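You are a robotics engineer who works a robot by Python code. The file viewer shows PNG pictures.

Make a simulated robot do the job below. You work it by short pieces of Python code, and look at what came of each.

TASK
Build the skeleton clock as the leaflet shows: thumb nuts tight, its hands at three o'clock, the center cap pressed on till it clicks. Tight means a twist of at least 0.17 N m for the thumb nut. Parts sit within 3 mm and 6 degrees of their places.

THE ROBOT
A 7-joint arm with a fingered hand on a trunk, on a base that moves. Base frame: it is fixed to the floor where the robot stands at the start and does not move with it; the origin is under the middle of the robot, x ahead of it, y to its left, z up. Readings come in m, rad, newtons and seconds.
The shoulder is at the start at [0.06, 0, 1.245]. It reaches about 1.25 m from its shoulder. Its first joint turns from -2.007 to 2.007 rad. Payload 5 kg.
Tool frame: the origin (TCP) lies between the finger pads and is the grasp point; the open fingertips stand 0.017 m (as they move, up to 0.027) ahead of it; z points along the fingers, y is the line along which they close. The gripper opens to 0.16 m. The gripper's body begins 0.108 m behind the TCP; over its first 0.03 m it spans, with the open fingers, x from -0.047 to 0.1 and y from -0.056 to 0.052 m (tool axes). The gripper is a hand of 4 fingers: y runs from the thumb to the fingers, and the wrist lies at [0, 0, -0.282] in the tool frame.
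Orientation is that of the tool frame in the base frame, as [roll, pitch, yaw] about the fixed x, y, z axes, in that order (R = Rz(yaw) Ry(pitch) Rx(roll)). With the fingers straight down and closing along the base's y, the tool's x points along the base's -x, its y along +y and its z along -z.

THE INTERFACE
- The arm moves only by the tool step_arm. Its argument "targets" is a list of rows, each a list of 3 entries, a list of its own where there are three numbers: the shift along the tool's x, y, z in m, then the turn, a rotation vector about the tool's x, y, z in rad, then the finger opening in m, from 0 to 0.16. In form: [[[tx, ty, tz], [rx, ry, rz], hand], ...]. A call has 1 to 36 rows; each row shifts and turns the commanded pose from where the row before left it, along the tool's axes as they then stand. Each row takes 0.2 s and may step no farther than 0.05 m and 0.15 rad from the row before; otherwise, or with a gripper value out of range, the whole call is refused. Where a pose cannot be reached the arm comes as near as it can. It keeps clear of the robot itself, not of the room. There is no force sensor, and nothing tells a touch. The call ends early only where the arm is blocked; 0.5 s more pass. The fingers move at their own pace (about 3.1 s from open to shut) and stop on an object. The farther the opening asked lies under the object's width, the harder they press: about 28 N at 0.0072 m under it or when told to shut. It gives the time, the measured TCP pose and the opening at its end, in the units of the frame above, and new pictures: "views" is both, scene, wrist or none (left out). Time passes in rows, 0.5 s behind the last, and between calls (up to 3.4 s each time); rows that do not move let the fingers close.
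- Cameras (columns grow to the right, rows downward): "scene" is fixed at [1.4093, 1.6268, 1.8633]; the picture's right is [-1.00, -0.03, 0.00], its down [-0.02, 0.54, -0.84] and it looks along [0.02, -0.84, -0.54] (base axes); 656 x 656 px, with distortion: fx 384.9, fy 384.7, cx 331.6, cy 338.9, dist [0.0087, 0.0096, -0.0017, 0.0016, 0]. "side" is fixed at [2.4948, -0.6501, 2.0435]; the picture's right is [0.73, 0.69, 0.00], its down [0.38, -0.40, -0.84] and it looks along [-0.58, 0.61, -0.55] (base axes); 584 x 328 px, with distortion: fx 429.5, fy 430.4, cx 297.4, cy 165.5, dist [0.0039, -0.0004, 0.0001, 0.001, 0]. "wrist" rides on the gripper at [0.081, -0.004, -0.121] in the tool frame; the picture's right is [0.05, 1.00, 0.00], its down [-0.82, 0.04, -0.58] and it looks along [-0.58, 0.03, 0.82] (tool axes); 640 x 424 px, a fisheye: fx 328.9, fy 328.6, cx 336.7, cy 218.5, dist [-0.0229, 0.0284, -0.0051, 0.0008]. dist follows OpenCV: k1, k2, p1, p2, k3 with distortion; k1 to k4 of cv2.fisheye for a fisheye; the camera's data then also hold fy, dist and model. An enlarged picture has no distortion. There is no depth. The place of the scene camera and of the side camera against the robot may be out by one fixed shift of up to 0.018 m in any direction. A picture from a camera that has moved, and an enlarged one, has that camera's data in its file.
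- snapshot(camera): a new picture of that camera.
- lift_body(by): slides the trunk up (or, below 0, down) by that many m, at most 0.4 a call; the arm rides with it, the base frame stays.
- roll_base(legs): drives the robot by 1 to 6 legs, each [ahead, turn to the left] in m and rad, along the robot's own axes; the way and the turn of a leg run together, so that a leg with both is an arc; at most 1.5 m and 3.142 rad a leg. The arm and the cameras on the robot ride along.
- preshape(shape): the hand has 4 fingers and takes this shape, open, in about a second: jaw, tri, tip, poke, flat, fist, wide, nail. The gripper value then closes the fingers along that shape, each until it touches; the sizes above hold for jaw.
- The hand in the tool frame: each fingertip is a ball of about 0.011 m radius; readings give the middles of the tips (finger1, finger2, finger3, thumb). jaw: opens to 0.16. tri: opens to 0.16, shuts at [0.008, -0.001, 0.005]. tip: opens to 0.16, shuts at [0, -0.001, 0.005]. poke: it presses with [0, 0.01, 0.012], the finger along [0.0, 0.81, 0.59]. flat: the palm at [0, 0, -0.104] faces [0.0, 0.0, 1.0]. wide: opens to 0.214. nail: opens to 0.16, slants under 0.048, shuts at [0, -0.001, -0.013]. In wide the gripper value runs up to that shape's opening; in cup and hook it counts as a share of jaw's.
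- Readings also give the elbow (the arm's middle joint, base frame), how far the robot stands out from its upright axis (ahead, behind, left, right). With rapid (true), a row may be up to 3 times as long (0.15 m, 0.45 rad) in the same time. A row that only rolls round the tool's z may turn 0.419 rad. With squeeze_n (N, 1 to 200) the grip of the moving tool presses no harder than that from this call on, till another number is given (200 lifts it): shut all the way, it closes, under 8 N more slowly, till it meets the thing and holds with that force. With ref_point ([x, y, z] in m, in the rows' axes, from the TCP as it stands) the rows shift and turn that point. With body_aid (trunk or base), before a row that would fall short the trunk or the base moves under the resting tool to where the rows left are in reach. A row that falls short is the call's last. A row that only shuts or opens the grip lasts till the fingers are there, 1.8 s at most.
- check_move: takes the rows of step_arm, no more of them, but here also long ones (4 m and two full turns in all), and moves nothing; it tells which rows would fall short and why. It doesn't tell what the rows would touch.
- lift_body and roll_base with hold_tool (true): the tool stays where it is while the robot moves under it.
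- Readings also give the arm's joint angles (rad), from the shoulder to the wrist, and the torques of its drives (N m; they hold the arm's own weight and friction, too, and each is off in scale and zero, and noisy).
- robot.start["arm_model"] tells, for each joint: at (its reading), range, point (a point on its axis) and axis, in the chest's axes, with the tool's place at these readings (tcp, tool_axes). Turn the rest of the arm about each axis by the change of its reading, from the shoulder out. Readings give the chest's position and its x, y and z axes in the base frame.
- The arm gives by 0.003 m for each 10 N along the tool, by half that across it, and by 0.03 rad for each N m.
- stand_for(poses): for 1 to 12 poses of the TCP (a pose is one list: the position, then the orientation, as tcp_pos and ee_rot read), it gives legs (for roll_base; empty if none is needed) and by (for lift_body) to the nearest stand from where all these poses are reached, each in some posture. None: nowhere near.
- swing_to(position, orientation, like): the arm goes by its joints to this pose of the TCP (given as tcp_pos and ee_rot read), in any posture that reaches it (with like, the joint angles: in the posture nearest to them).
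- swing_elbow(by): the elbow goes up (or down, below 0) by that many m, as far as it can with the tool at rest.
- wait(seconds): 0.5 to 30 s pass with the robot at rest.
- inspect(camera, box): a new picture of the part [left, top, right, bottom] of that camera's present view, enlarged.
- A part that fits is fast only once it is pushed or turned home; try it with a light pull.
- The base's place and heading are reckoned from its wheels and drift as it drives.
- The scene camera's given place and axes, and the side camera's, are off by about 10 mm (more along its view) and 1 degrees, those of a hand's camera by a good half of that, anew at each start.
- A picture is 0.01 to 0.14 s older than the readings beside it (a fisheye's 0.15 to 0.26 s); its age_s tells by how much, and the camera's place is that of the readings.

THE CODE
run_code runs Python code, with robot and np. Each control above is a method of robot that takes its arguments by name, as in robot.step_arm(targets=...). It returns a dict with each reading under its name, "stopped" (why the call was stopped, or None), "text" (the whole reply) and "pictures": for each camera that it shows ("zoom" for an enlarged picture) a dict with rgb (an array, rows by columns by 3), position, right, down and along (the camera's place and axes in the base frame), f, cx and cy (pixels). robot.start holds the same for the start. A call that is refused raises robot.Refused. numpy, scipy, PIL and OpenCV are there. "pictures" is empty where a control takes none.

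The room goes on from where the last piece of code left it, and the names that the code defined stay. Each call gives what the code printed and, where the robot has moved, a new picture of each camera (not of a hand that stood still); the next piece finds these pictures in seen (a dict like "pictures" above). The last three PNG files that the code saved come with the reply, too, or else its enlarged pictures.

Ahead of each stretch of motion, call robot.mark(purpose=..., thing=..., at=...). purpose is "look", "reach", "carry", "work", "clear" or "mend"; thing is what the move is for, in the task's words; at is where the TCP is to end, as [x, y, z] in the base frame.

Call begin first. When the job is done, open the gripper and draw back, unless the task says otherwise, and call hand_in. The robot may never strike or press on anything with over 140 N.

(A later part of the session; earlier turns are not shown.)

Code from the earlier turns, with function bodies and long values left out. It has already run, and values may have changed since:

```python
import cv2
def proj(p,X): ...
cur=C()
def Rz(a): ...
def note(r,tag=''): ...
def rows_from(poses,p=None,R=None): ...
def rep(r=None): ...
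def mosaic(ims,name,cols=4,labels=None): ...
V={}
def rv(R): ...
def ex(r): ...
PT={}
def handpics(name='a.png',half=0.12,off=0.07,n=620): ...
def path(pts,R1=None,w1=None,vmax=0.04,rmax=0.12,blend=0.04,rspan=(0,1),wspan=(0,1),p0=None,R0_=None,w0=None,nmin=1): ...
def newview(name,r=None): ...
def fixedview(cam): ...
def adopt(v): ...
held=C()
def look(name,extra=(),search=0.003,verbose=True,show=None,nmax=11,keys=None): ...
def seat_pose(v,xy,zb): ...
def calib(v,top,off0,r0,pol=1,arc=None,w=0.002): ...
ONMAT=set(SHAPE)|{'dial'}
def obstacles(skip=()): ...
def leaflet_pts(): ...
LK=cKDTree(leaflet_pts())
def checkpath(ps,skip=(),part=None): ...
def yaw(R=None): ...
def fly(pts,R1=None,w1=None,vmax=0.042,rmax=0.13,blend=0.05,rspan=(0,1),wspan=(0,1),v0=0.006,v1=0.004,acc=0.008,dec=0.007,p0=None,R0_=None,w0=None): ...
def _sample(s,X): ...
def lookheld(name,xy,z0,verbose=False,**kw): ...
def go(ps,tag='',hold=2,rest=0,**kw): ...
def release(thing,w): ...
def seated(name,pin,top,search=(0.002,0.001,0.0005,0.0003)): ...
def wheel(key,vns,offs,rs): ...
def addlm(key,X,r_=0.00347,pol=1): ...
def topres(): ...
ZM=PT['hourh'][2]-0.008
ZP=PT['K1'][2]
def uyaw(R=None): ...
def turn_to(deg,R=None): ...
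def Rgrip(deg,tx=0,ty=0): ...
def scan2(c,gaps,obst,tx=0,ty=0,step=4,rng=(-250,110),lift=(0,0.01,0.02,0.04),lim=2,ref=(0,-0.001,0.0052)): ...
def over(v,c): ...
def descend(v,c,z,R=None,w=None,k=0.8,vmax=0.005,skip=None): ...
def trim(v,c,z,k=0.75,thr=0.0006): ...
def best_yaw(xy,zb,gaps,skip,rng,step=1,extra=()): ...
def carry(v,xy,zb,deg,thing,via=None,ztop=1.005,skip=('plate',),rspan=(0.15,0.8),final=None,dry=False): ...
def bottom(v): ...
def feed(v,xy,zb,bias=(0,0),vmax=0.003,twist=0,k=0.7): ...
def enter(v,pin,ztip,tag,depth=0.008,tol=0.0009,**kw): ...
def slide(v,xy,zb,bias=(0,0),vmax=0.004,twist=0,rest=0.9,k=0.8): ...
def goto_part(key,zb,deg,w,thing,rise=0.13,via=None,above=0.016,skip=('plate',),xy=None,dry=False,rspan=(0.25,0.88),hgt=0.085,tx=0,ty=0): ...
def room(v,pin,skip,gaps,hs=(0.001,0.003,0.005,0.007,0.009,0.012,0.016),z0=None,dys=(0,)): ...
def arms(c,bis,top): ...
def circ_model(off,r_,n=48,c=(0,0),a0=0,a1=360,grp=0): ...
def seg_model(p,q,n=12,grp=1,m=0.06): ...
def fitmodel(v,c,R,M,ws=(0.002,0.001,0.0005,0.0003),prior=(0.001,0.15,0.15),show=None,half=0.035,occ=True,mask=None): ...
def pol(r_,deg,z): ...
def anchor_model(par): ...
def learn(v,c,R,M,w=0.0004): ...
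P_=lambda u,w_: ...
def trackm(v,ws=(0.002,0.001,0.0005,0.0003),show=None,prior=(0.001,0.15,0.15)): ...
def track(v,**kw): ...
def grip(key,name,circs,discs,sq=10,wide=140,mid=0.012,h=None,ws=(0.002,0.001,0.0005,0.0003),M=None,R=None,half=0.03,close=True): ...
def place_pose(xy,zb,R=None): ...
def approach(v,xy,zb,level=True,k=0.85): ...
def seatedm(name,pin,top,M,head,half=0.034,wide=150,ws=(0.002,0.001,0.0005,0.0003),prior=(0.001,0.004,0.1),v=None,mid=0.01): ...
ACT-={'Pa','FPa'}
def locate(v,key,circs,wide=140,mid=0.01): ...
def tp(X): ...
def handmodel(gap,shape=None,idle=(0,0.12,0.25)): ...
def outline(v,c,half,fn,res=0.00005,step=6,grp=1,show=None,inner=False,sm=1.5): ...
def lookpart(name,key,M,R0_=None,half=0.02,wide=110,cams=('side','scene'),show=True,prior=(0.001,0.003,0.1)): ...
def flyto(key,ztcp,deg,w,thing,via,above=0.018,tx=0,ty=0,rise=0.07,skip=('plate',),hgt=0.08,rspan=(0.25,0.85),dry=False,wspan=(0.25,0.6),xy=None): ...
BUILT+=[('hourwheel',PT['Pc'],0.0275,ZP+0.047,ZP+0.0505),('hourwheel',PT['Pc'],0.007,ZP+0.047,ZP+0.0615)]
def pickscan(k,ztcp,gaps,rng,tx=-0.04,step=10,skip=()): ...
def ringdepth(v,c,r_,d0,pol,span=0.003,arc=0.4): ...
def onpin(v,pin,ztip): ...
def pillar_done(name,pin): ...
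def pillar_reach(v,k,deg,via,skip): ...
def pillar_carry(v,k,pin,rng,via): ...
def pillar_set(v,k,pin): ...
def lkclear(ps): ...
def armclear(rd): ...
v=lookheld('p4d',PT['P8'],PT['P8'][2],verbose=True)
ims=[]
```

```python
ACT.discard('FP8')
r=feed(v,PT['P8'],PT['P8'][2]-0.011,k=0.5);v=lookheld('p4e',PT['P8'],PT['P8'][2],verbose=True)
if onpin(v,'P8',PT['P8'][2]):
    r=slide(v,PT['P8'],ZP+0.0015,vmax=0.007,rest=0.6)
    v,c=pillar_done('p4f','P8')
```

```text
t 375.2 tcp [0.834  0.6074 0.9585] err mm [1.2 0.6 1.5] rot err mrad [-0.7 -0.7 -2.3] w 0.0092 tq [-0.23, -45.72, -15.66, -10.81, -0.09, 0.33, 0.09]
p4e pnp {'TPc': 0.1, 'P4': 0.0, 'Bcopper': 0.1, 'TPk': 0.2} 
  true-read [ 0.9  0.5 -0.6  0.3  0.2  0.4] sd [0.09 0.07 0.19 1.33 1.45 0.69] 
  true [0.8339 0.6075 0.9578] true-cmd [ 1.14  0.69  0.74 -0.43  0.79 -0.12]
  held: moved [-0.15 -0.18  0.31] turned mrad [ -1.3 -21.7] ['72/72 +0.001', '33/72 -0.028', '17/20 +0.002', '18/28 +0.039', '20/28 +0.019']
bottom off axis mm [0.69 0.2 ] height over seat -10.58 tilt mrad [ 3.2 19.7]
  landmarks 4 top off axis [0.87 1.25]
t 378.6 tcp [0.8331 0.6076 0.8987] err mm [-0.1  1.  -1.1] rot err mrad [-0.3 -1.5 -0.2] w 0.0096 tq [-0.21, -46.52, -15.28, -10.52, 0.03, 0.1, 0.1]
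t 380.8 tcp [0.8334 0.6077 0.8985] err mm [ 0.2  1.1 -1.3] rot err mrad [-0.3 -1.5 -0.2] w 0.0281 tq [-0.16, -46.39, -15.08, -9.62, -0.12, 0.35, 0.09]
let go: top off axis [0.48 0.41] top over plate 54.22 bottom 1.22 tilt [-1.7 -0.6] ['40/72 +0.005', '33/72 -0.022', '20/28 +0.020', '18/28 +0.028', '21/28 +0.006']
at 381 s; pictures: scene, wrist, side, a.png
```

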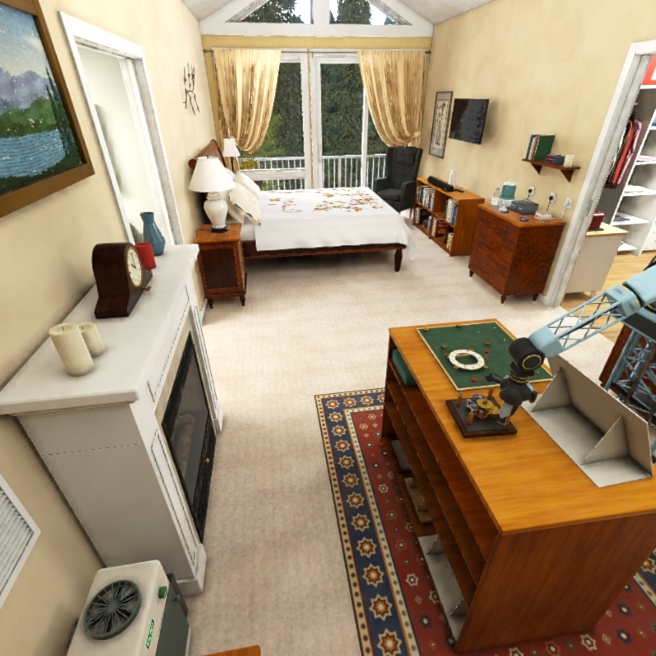

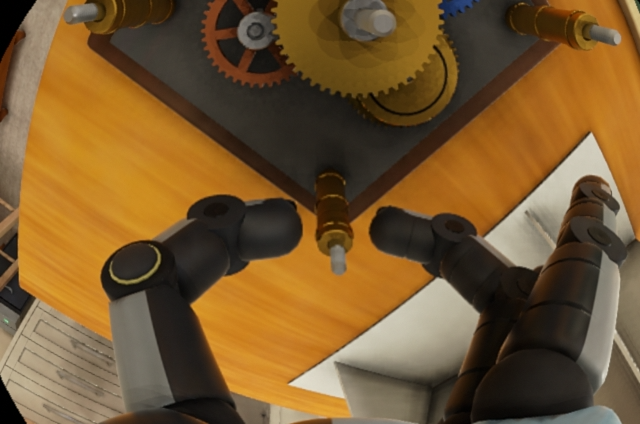

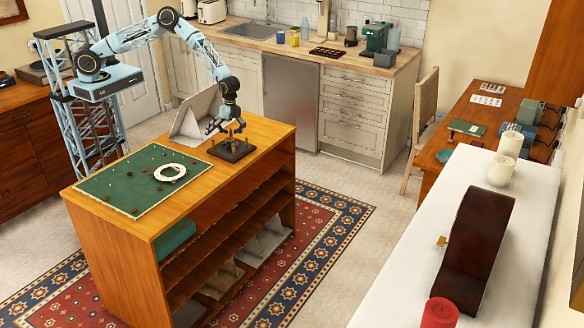

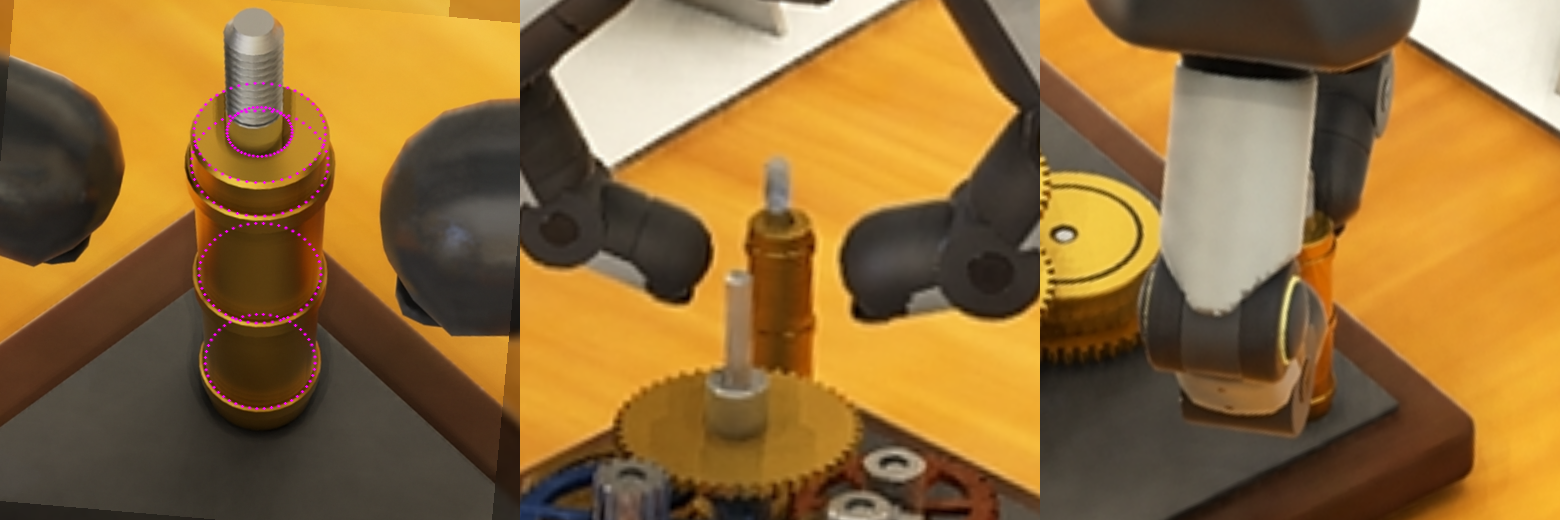

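```python
LK4=['L1','L4','L8','L11'];PK4=['P1','P4','P8','P11']
def rigid2(A,B):
    A,B=np.array(A)[:,:2],np.array(B)[:,:2];a,b=A-A.mean(0),B-B.mean(0);th=np.arctan2((a[:,0]*b[:,1]-a[:,1]*b[:,0]).sum(),(a*b).sum());Q=Rz(th)[:2,:2];t=B.mean(0)-Q@A.mean(0);return th,t,B-(A@Q.T+t)
for k in LK4+PK4: print(k,PT[k],round((PT[k][2]-ZM)*1e3,2))
th,t,e=rigid2([PT[k] for k in PK4],[PT[k] for k in LK4]);print(np.degrees(th),np.round(e*1e3,2))
DC=np.r_[Rz(th)[:2,:2]@PT['Pc'][:2]+t,np.mean([PT[k][2] for k in LK4])];print('dial centre',DC)
ims=[]
for cam in ('side','scene'):
    f=fixedview(cam)
    for d in ((0.04,0.04),(0.04,-0.04),(-0.04,0.04),(-0.04,-0.04)): f.shoot(DC+[d[0],d[1],0])
    im=f.top(DC,0.11,0.00025).copy()
    for r_ in (0.050,0.077): cv2.circle(im,(440,440),int(r_/0.00025),(255,0,255),1)
    ims.append(im)
mosaic(ims,'a.png')
```

```text
L1 [0.9471 0.1625 0.8668] 14.97
L4 [0.8251 0.1201 0.8668] 14.95
L8 [0.7988 0.2536 0.8668] 14.96
L11 [0.9278 0.2606 0.8668] 14.97
P1 [0.9778 0.5099 0.9367] 84.86
P4 [0.8535 0.4743 0.9367] 84.84
P8 [0.8347 0.609  0.9367] 84.86
P11 [0.9639 0.6089 0.9368] 84.88
3.1865726292007777 [[-0.04  0.02]
 [ 0.04  0.  ]
 [ 0.03  0.02]
 [-0.04 -0.04]]
dial centre [0.8669 0.1977 0.8668]
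at 381 s; pictures: a.png
```

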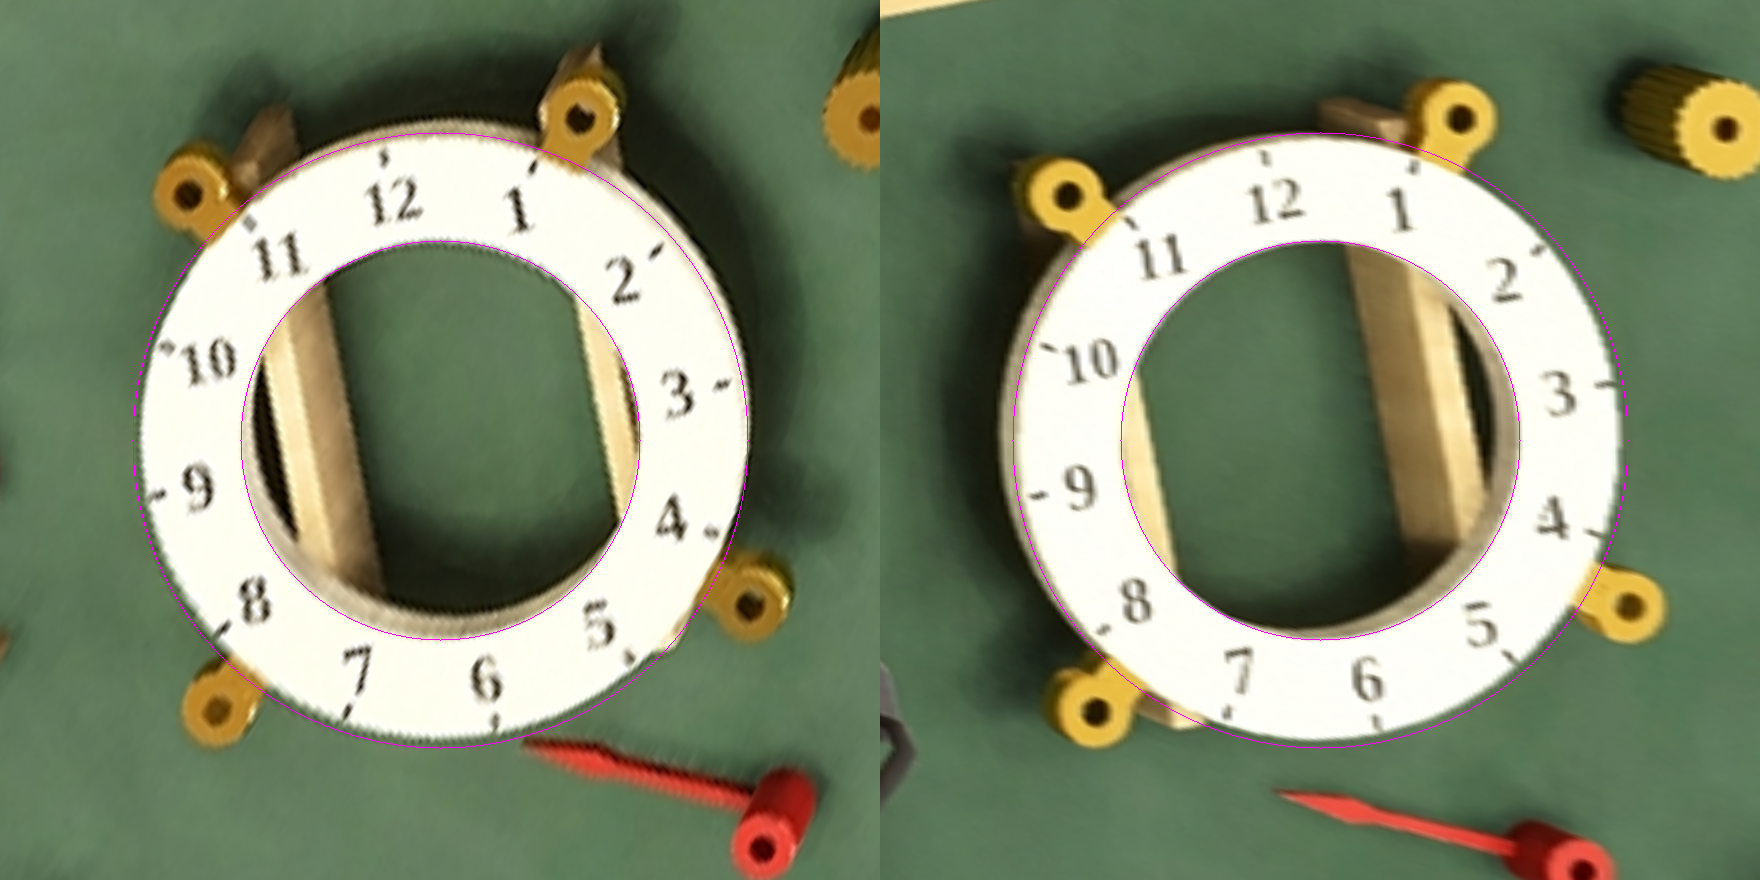

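```python
BUILT.append(('peg',PT['p4'].copy(),0.003,ZM,ZM+0.013)) if not any(b[0]=='peg' and np.allclose(b[1],PT['p4']) for b in BUILT) else None
DH=np.degrees(th)+7.95   # heading of 12 o'clock on the mat
LUG=np.array([Rz(-np.radians(7.95))@np.r_[(PT[k]-PT['Pc'])[:2],0] for k in PK4]);print(np.round(LUG*1e3,2))
Md=np.concatenate([circ_model(0,0.00376,40,c=LUG[i,:2],grp=i) for i in range(4)])
PT['dial']=DC.copy()
adopt(V['p4f']);R=Rgrip(-165,-0.008);g=np.r_[DC[:2],ZM+0.0186]
ps=fly([cur.p+[0,0,0.085],[0.86,0.42,0.99],g+[0,0,0.085],g+[0,0,0.024]],turn_to(-165,R),0.16,rspan=(0.25,0.85),wspan=(0.22,0.45),v0=0.006,blend=0.04)
checkpath(ps,skip=('plate','P8','pilP8'));txt=robot.check_move(targets=rows_from(ps[:36]))['text'].split('\n')[0];print(txt)
if 'every row' in txt:
    robot.mark(purpose='reach',thing='dial',at=list(g))
    r=go(ps,'to dial',hold=0)
    r=note(robot.preshape(shape='jaw'),'preshape');cur.w=0.16;MODE='jaw';r=note(robot.wait(seconds=0.5),'wait');rep(r);print(r['fingertips'])
    v=look('d0',extra=[PT[k] for k in LK4])
    f_=np.array(v.read['fingertips'])@v.tR.T+v.tp;print('radial',np.round(np.linalg.norm((f_-DC)[:,:2],axis=1)*1e3,1),'over mat',np.round((f_[:,2]-ZM)*1e3,1),'dial in tool',np.round(v.tR.T@(DC-v.tp)*1e3,2))
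    handpics(half=0.14,off=0.02)
```

```text
[[ 72.   -50.04   0.  ]
 [-56.02 -68.01   0.  ]
 [-55.99  67.98   0.  ]
 [ 72.02  49.99   0.  ]]
rows 18 least clearance mm 8.9 dial row 17 leaflet 59
every row is in reach
t 384.8 tcp [0.8649 0.1991 0.8947] err mm [-2.   1.4  0.2] rot err mrad [-0.6 -0.2 -3.8] w 0.1591 tq [-0.06, -42.44, -9.42, -9.43, 0.09, 0.08, 0.06]
t 386.2 tcp [0.865  0.1993 0.8945] err mm [-1.9  1.6  0. ] rot err mrad [-0.3 -1.1 -3.8] w 0.1595 tq [-0.33, -42.72, -9.85, -9.59, -0.03, 0.17, 0.08]
[[0.03, 0.0903, 0.0056], [-0.0006, 0.0907, 0.0067], [-0.0306, 0.0898, 0.0057], [-0.0001, -0.0928, 0.0035]]
d0 pnp {'L11': 0.4, 'L1': 0.6, 'nC': 0.3, 'hourh': 0.5, 'L4': 0.3, 'minh': 0.5, 'nD': 0.4, 'nB': 0.7} 
  true-read [ 0.2 -0.8  1.2 -0.6 -0.3 -0.1] sd [0.05 0.05 0.06 0.39 0.66 0.25] 
  true [0.8644 0.1978 0.8954] true-cmd [-2.43  0.1   0.94 -0.39 -1.31 -4.49]
radial [93.8 90.1 95.  93.5] over mat [38.8 37.6 38.6 39.2] dial in tool [ 2.3   0.46 28.59]
at 386 s; pictures: scene, wrist, side, a.png
```

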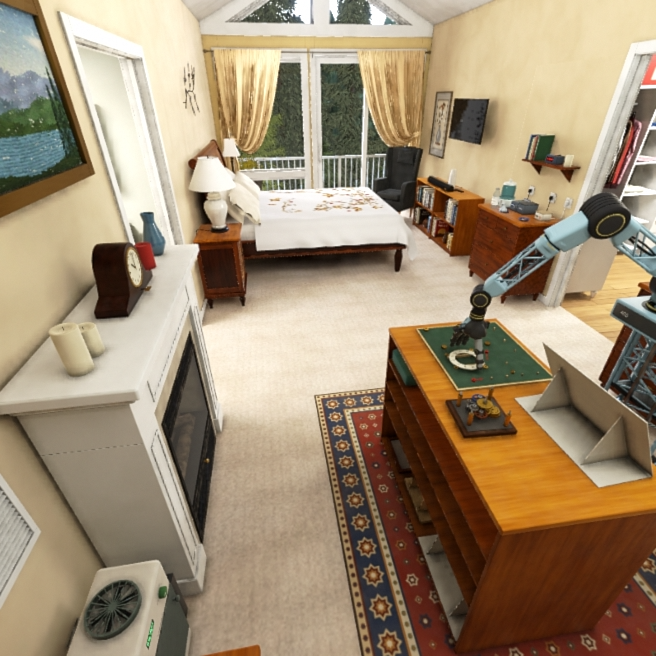

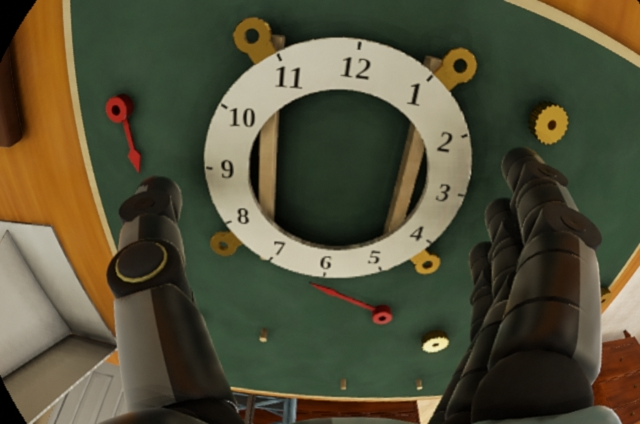

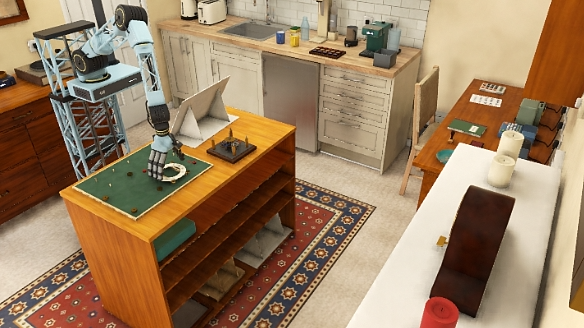

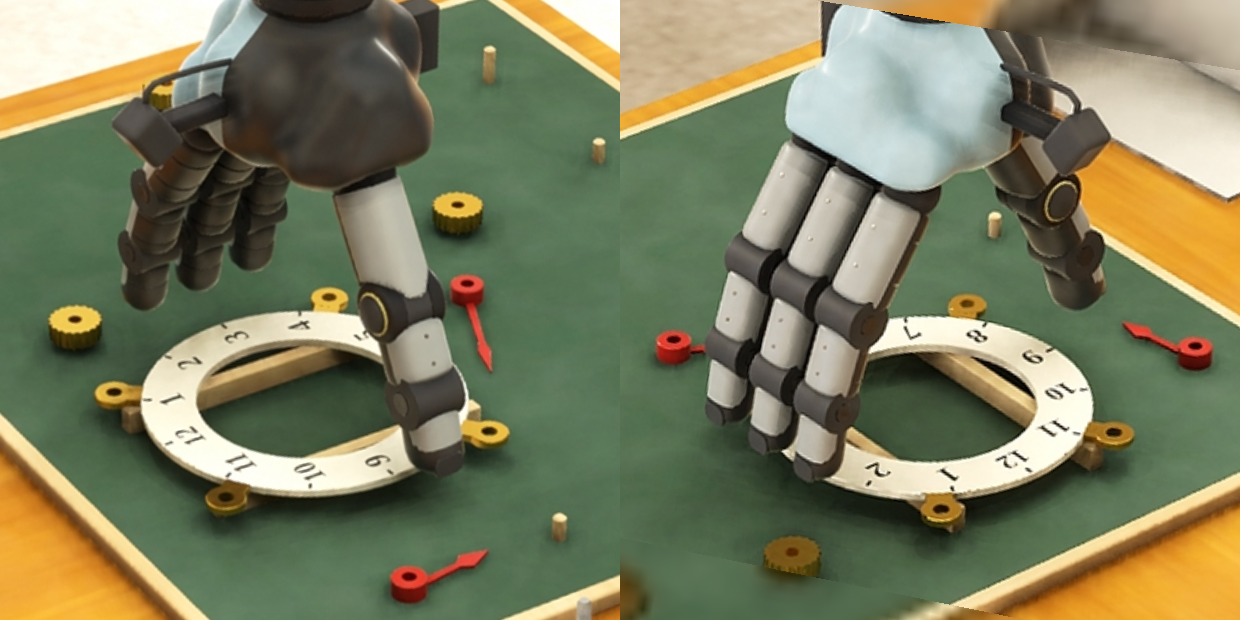

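```python
v.shoot(PT['minh']+[0.005,0.025,-0.004],110);v.shoot(PT['hourh']+[-0.017,-0.006,-0.004],110);v.shoot(PT['nC'])
LUG=np.array([[0.072,-0.05,0],[-0.056,-0.068,0],[-0.056,0.068,0],[0.072,0.05,0]])
Md=np.concatenate([circ_model(0,0.00376,40,c=LUG[i,:2],grp=i) for i in range(4)])
adopt(v);R=Rgrip(-165,-0.008);tg=np.r_[DC[:2],ZM+0.0188];tg[:2]=cur.p[:2]+0.75*(tg-cur.p)[:2]
r=go(path([tg+[0,0,0.014],tg],R,vmax=0.005,blend=0.004,rspan=(0,0.6)),'down',hold=0,rest=1.2)
v=look('d1',extra=[PT[k] for k in LK4])
f_=np.array(v.read['fingertips'])@v.tR.T+v.tp;print('radial',np.round(np.linalg.norm((f_-DC)[:,:2],axis=1)*1e3,1),'over mat',np.round((f_[:,2]-ZM)*1e3,1),'dial in tool',np.round(v.tR.T@(DC-v.tp)*1e3,2),'tilt',v.tR[:,2])
ims=[]
for cam,i in (('scene',3),('side',1),('side',3)):
    f=fixedview(cam);f.shoot(f_[i]);ims.append(f.virt(f_[i],0.05,620))
mosaic(ims,'a.png')
```

```text
t 389.2 tcp [0.8685 0.1967 0.8697] err mm [ 2.2 -1.  -1. ] rot err mrad [-0.8  0.8  3.2] w 0.1595 tq [-0.31, -43.52, -9.62, -9.29, -0.01, 0.2, 0.11]
d1 pnp {'L1': 0.2, 'nC': 0.0, 'hourh': 0.2, 'L4': 0.3, 'minh': 0.5, 'nD': 0.1, 'nB': 0.4} 
  true-read [-1.   0.3  0.8  0.  -1.2  0.7] sd [0.04 0.05 0.05 0.35 0.63 0.28] 
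  true [0.8668 0.197  0.8707] true-cmd [ 0.5  -0.72 -0.02 -0.35 -1.82  4.36]
radial [95.7 91.4 95.6 92.1] over mat [14.  12.9 13.8 14.5] dial in tool [ 0.28 -0.68  3.81] tilt [ 0.0039 -0.0081 -1.    ]
at 389 s; pictures: scene, wrist, side, a.png
```

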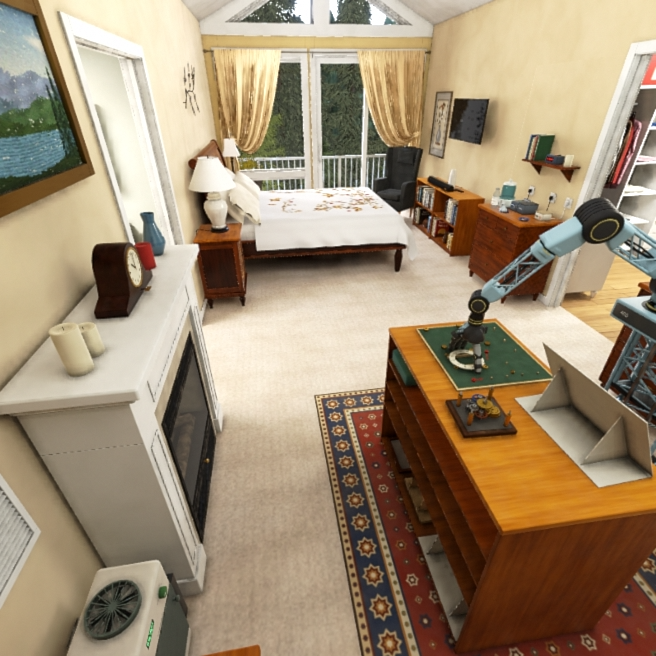

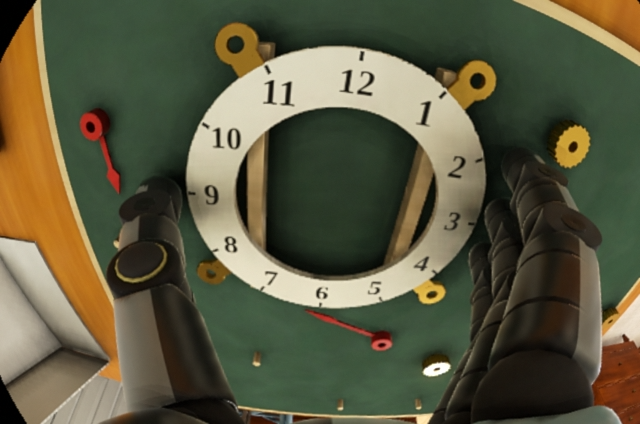

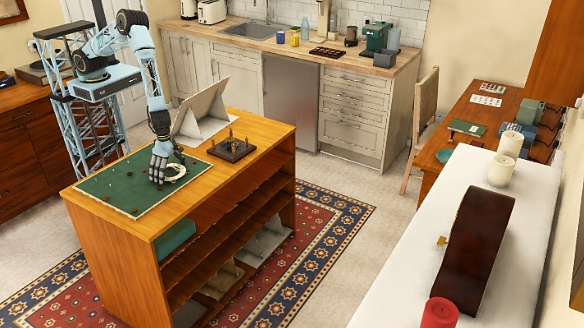

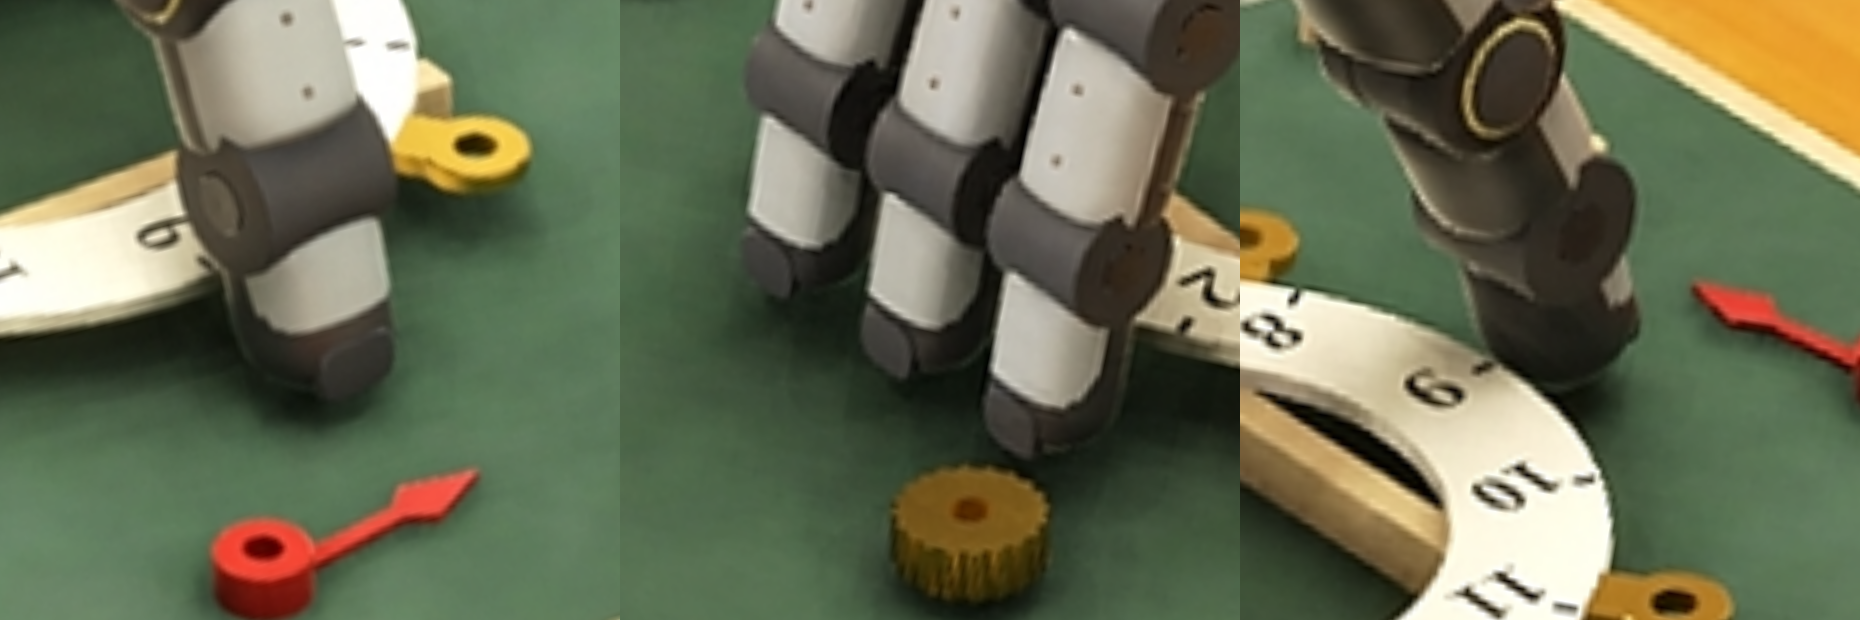

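```python
def ringhid(v,X,c,R):
    n=R[:,2];d=X-v.p;s=((c-v.p)@n)/(d@n)
    if s>1: return False
    q=R.T@(v.p+s*d-c);r_=np.hypot(q[0],q[1]);return 0.046<r_<0.080 or min(np.linalg.norm(q[:2]-LUG[:,:2],axis=1))<0.014
def lookdial(name,tc,th_,z0,verbose=False,ws=(0.002,0.001,0.0005,0.0003),posts=False):
    c0,R0_=cur.p+cur.R@held.c,cur.R@held.R;v0=newview(name)
    keys=[k for k in sorted(ACT) if not ringhid(v0,PT[k],c0,R0_)]
    v=look(name,extra=list(LUG@R0_.T+c0),verbose=verbose,keys=keys)
    c,R,info=fitmodel(v,v.tp+v.tR@held.c,v.tR@held.R,Md,ws=ws,prior=(0.002,0.02,0.02),occ=False)
    ct,Rt=v.tR.T@(c-v.tp),v.tR.T@R;print('  held: moved',np.round((ct-held.c)*1e3,2),'turned mrad',np.round(rv(Rt@held.R.T)*1e3,1),info,'landmarks',len(v.obs));held.c,held.R,held.a=ct,Rt,Rt[:,2]
    L=LUG@R.T+c;T=LUG@Rz(np.radians(th_)).T+np.r_[tc[:2],0];v.lug=L;v.off=(L-T)[:,:2]
    print('  lugs off',np.round(v.off*1e3,2).tolist(),'undersides over seat',np.round((L[:,2]-0.003-z0)*1e3,2),'heading err',round(np.degrees(np.arctan2(R[1,0],R[0,0]))-th_,2))
    ims=[]
    for X in L:
        q=v.virt(X,0.014,440);im=q['rgb'].copy();a_=np.linspace(0,2*np.pi,24)
        for u in proj(q,X+0.00376*np.c_[np.cos(a_),np.sin(a_),0*a_]@R.T): cv2.circle(im,(int(u[0]),int(u[1])),1,(255,0,255),-1)
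        ims.append(im)
    for cam in ('side','scene'):
        f=fixedview(cam);f.shoot(c);ims.append(f.virt(c,0.11,440))
    mosaic(ims,'a.png',3);return v
r=go([(cur.p,cur.R,0.0)],'close',hold=0,rest=0.5,squeeze_n=12);print(r['fingertips'])
for k in LK4: ACT.discard(k)
ONMAT.discard('dial');adopt(v)
held.c=v.tR.T@(DC-v.tp);held.R=v.tR.T@Rz(np.radians(DH));held.a=held.R[:,2];held.h=0.003;held.M=Md;held.on=False;held.head=7.95;held.discs=[]
v=lookdial('d2',DC,DH,DC[2]-0.003)
if v.read['width']>0.13:
    adopt(v);robot.mark(purpose='carry',thing='dial',at=list(np.r_[PT['Pc'][:2],ZP+0.06]))
    r=go(path([cur.p+[0,0,0.014]],vmax=0.005),'lift',hold=0,rest=1.0);print(r['fingertips'])
    v=lookdial('d3',DC,DH,DC[2]-0.003)
```

```text
t 391.0 tcp [0.8686 0.1967 0.8695] err mm [ 2.3 -1.  -1.2] rot err mrad [-0.3 -1.1  4.2] w 0.1393 tq [-0.66, -43.23, -9.96, -9.43, -0.07, 0.2, 0.15]
[[0.0307, 0.0757, 0.006], [0.0002, 0.0817, 0.0072], [-0.0295, 0.0764, 0.006], [-0.0005, -0.0851, 0.0036]]
  held: moved [-0.09 -0.44 -0.03] turned mrad [-0.6  1.2  9. ] ['40/40', '40/40', '36/40', '40/40'] landmarks 5
  lugs off [[-0.57, 0.13], [-0.93, 1.17], [0.21, 1.39], [0.27, 0.29]] undersides over seat [ 0.15 -0.02 -0.02  0.14] heading err -0.49
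t 393.0 tcp [0.8677 0.1966 0.8846] err mm [ 1.  -0.8 -0.1] rot err mrad [-0.7  1.6  1.4] w 0.1381 tq [-0.37, -44.28, -9.92, -10.04, -0.03, 0.18, 0.09]
[[0.0307, 0.0757, 0.006], [0.0002, 0.0817, 0.0072], [-0.0302, 0.0746, 0.0052], [-0.0005, -0.0851, 0.0036]]
  held: moved [-0.   -0.42 -0.24] turned mrad [ 1.1 -2.7  1.8] ['40/40', '40/40', '39/40', '38/40'] landmarks 4
  lugs off [[0.0, -0.48], [-0.44, 0.82], [0.98, 1.09], [1.04, -0.28]] undersides over seat [14.36 14.58 14.65 14.42] heading err -0.61
at 393 s; pictures: scene, wrist, side, a.png
```

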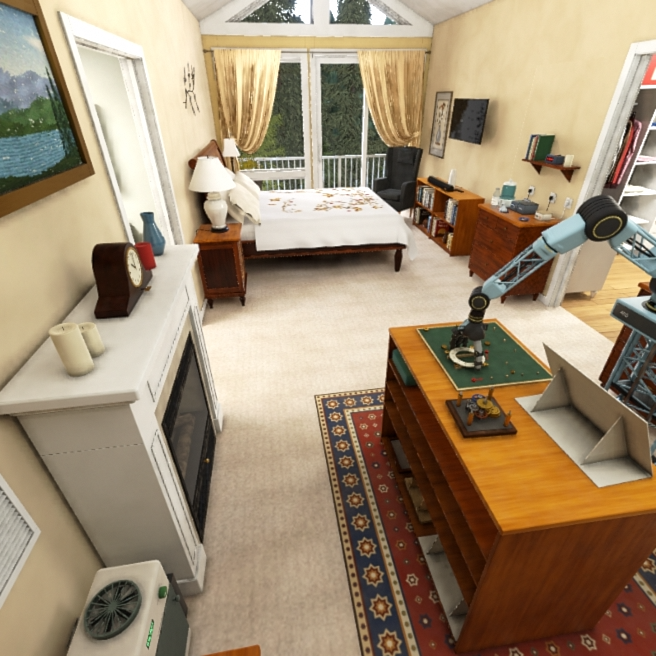

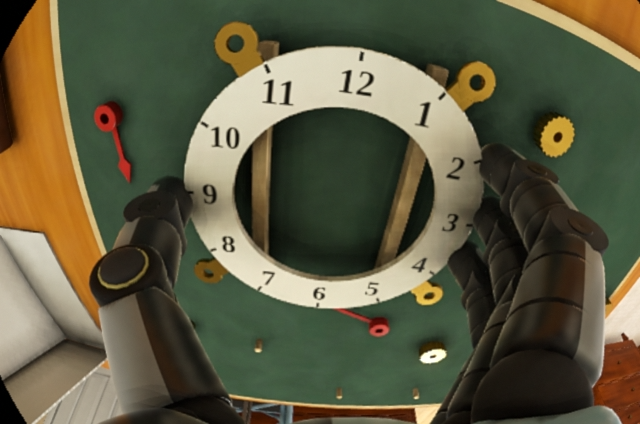

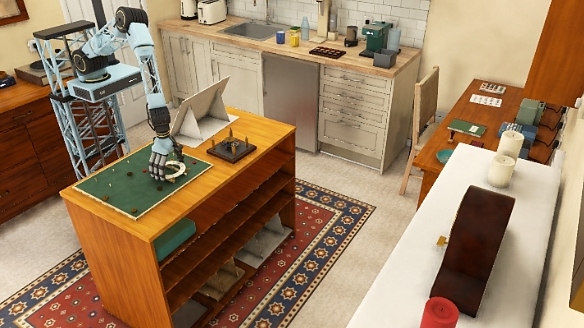

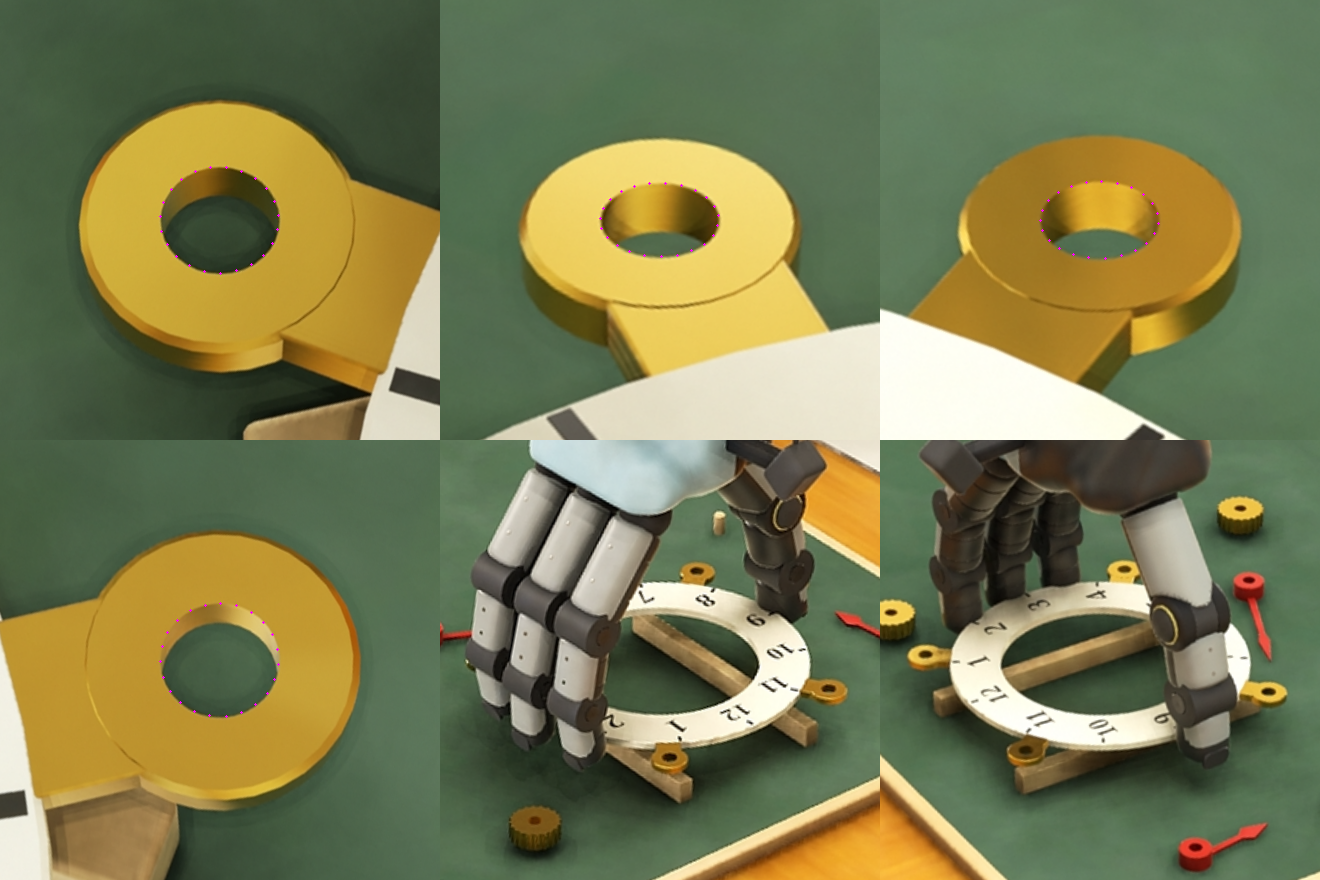

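```python
held.h=0.004;ZT=PT['P1'][2];adopt(v)
tg,Rt=place_pose(PT['Pc'],ZT+0.007)
ps=fly([np.r_[cur.p[:2],0.975],[0.888,0.40,1.008],np.r_[tg[:2],1.008],tg],Rt,rspan=(0.1,0.7),v0=0.005,vmax=0.036,acc=0.006,dec=0.005,blend=0.04)
P_=np.array([p[0] for p in ps]);print(len(ps),np.round(P_[-12:],3).tolist(),lkclear([(p,R_,0.14) for p,R_,w in ps]))
txt=robot.check_move(targets=rows_from(ps[:36]))['text'].split('\n')[0];print(txt)
if 'every row' in txt:
    r=go(ps,'carry',hold=0,rest=1.4)
    v=lookdial('d4',PT['Pc'],7.95,ZT,verbose=True)
```

```text
19 [[0.879, 0.315, 0.994], [0.883, 0.349, 1.0], [0.886, 0.384, 1.005], [0.889, 0.417, 1.007], [0.892, 0.452, 1.008], [0.895, 0.486, 1.008], [0.897, 0.515, 1.008], [0.899, 0.538, 1.001], [0.9, 0.548, 0.984], [0.9, 0.548, 0.968], [0.9, 0.548, 0.957], [0.9, 0.548, 0.951]] 0.13800143021774644
every row is in reach
t 398.6 tcp [0.9009 0.5498 0.9493] err mm [ 1.2  1.9 -2. ] rot err mrad [ 0.5 -3.9 -2.3] w 0.1381 tq [-0.26, -48.0, -11.44, -12.39, -0.07, 0.2, 0.08]
d4 pnp {'Pc': 0.5, 'Bcopper': 0.4, 'TPk': 0.1, 'Bblue': 0.4, 'TPb': 0.6} 
  true-read [-0.  -0.2  0.5 -0.6  0.9 -0.2] sd [0.14 0.08 0.22 1.71 2.15 1.47] 
  true [0.9005 0.5486 0.9501] true-cmd [ 0.83  0.69 -1.17  1.3  -3.07 -2.87]
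  held: moved [0.1  0.18 0.08] turned mrad [-0.5 -0.7  1.2] ['40/40', '40/40', '40/40', '40/40'] landmarks 5
  lugs off [[0.82, 0.22], [0.67, 0.73], [1.22, 0.8], [1.22, 0.27]] undersides over seat [6.92 6.59 6.63 6.95] heading err -0.23
at 399 s; pictures: scene, wrist, side, a.png
```

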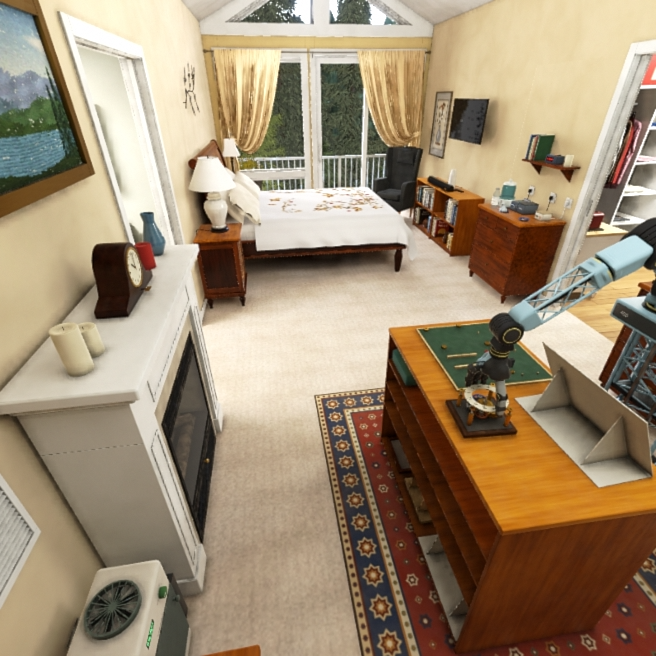

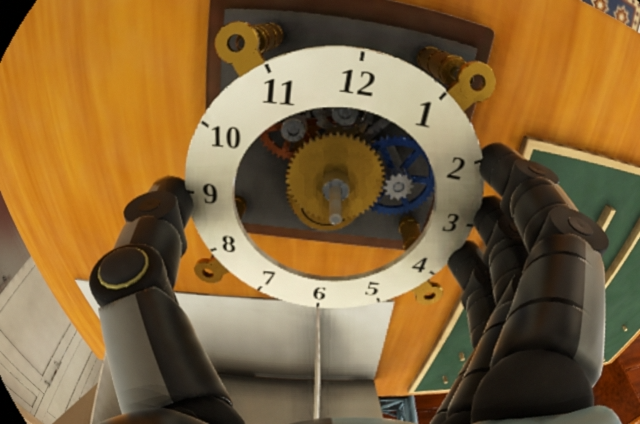

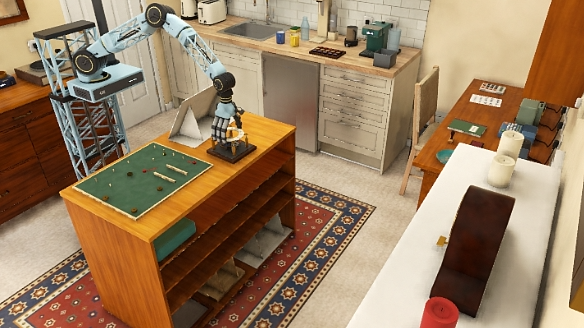

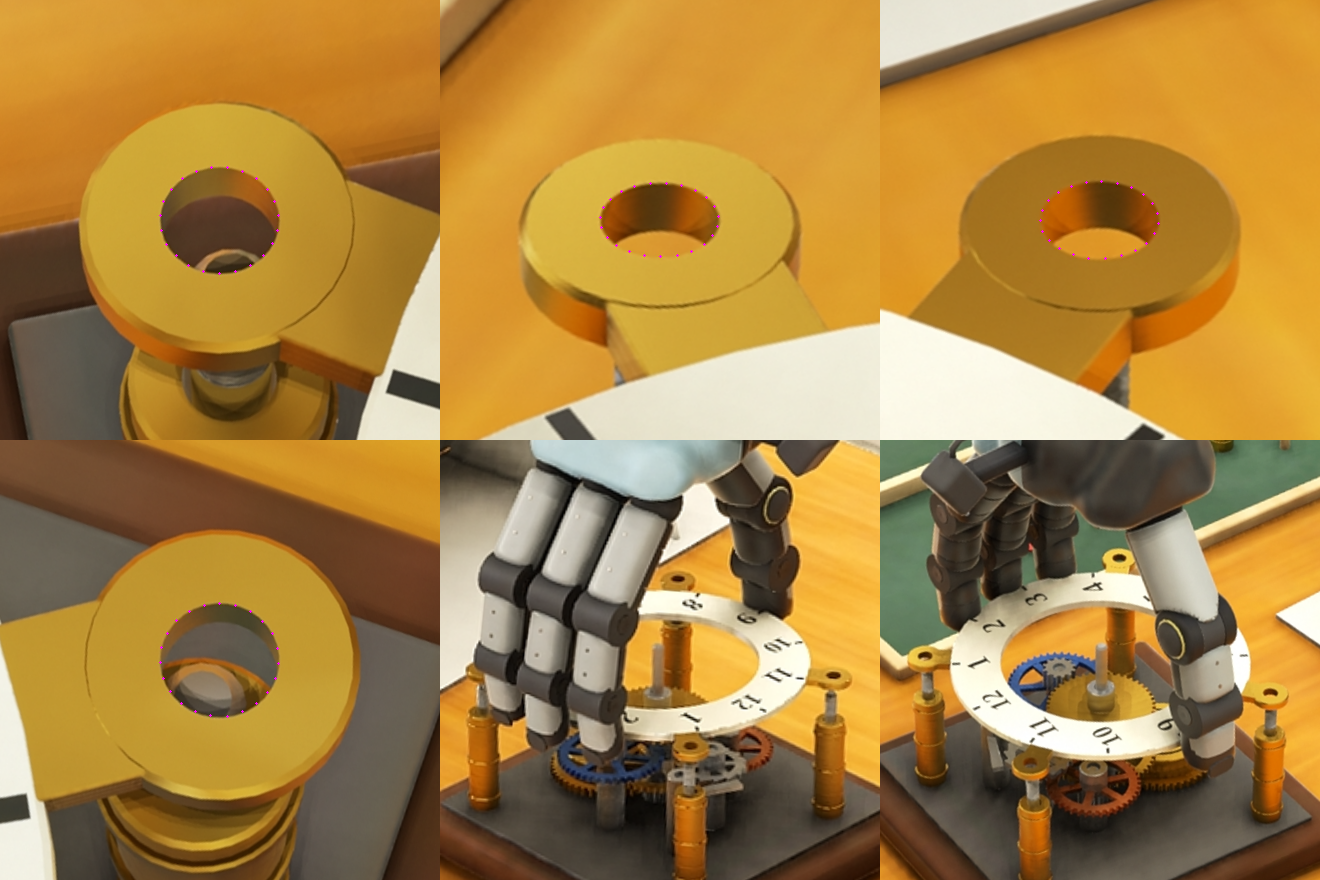

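```python
def dialmove(v,zb,k=0.8,vmax=0.003,rest=1.3,first=True,tag='align'):
    adopt(v);tg,Rt=place_pose(PT['Pc'],zb);e=rv(Rt@cur.R.T)
    Rt=ex(e*k)@cur.R if np.linalg.norm(e)>0.0035 else cur.R
    b=bottom(v);aim=b[:2]+(PT['Pc'][:2]-b[:2])*k;tg=np.r_[aim,zb]-Rt@(held.c-held.a*held.h)
    if tag=='align': ps=path([tg],Rt,vmax=vmax,nmin=2)
    else:
        m=tg.copy();m[2]=cur.p[2]-0.0005;ps=[(m,Rt,cur.w)]+path([tg],p0=m,R0_=Rt,vmax=vmax)
    return go(ps,tag,hold=0,rest=rest)
r=dialmove(v,ZT+0.0025);v=lookdial('d5',PT['Pc'],7.95,ZT+0.001)
```

```text
t 400.6 tcp [0.8991 0.5499 0.9453] err mm [-0.6  1.7 -1.6] rot err mrad [-0.2 -2.8 -2.7] w 0.1386 tq [-0.11, -47.93, -11.34, -12.23, -0.05, 0.19, 0.1]
  held: moved [-0.01 -0.02  0.06] turned mrad [1.2 6.3 0.2] ['40/40', '40/40', '39/40', '40/40'] landmarks 6
  lugs off [[-0.78, 0.05], [-0.92, 0.56], [-0.37, 0.63], [-0.38, 0.1]] undersides over seat [2.58 1.55 1.75 2.72] heading err -0.23
at 401 s; pictures: scene, wrist, side, a.png
```

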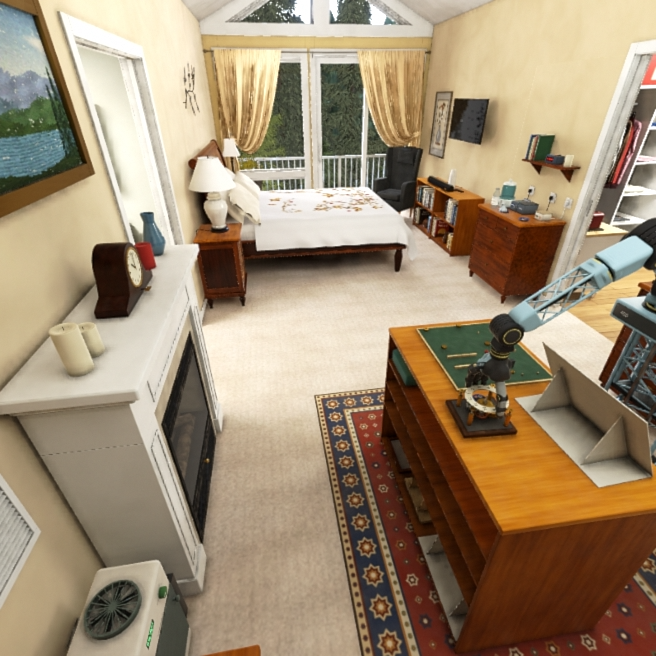

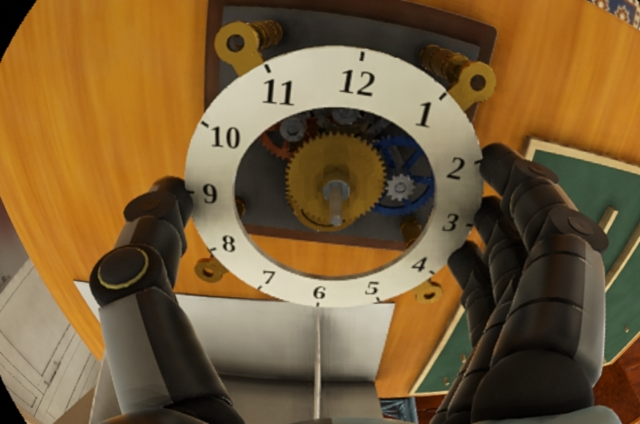

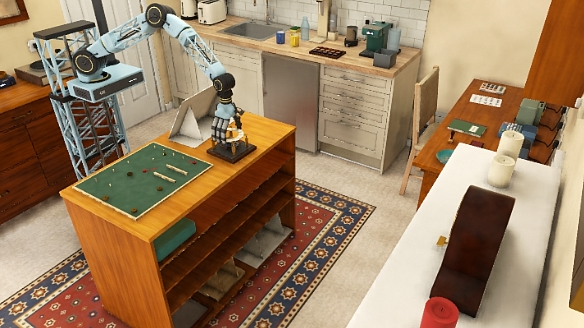

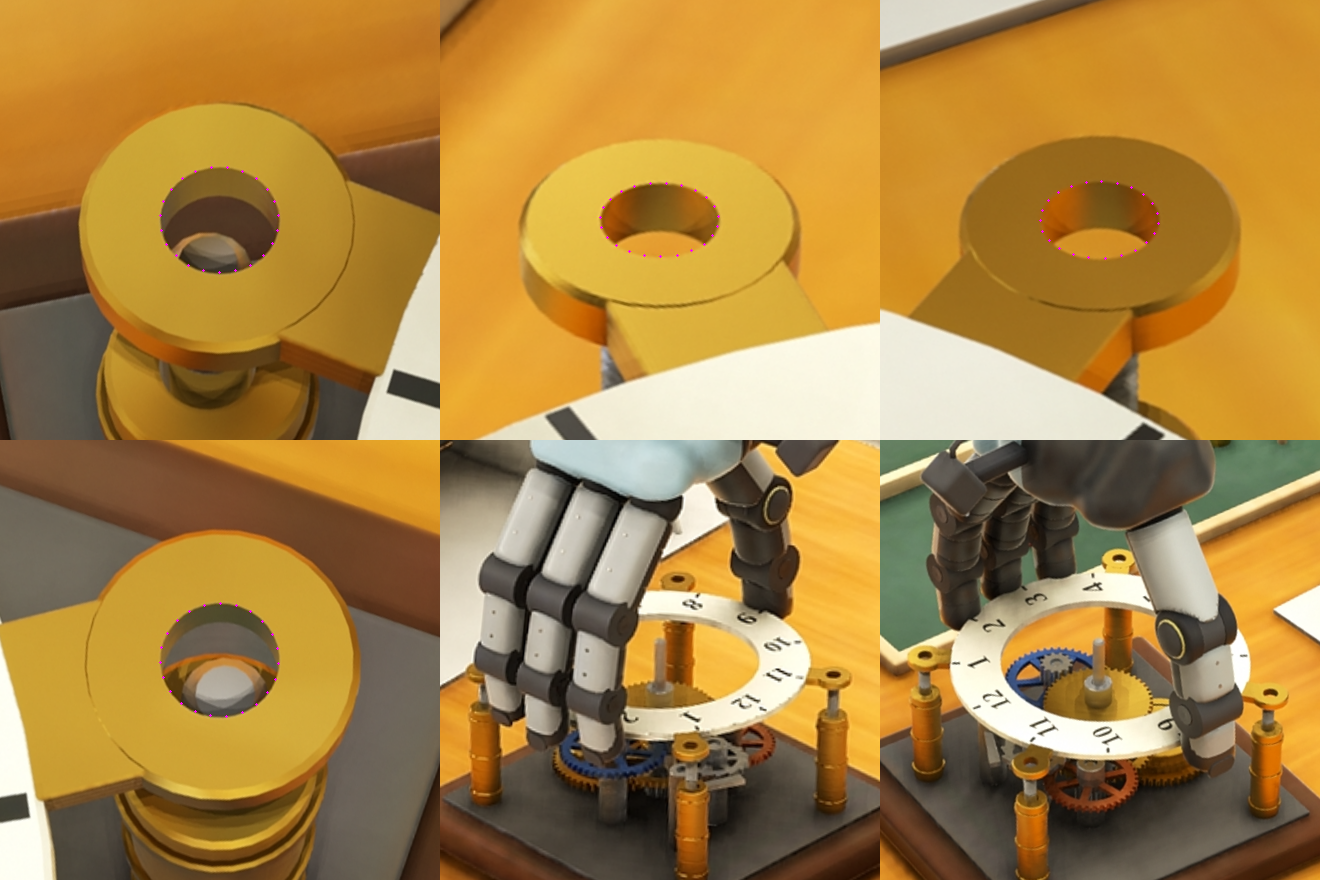

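```python
r=dialmove(v,ZT-0.007,k=0.5,vmax=0.0022,rest=1.0,tag='feed');v=lookdial('d6',PT['Pc'],7.95,ZP+0.055)
```

```text
t 403.0 tcp [0.8991 0.5483 0.9379] err mm [-0.1  0.   0.5] rot err mrad [0.4 2.6 7.4] w 0.1386 tq [-0.21, -48.39, -11.25, -12.36, -0.03, 0.22, 0.1]
  held: moved [-0.01 -0.02  0.02] turned mrad [-0.1  0.2  0.3] ['40/40', '28/40', '28/40', '40/40'] landmarks 9
  lugs off [[0.71, 0.19], [0.91, -0.49], [0.16, -0.6], [0.16, 0.11]] undersides over seat [10.39 10.29 10.52 10.56] heading err 0.32
at 403 s; pictures: scene, wrist, side, a.png
```

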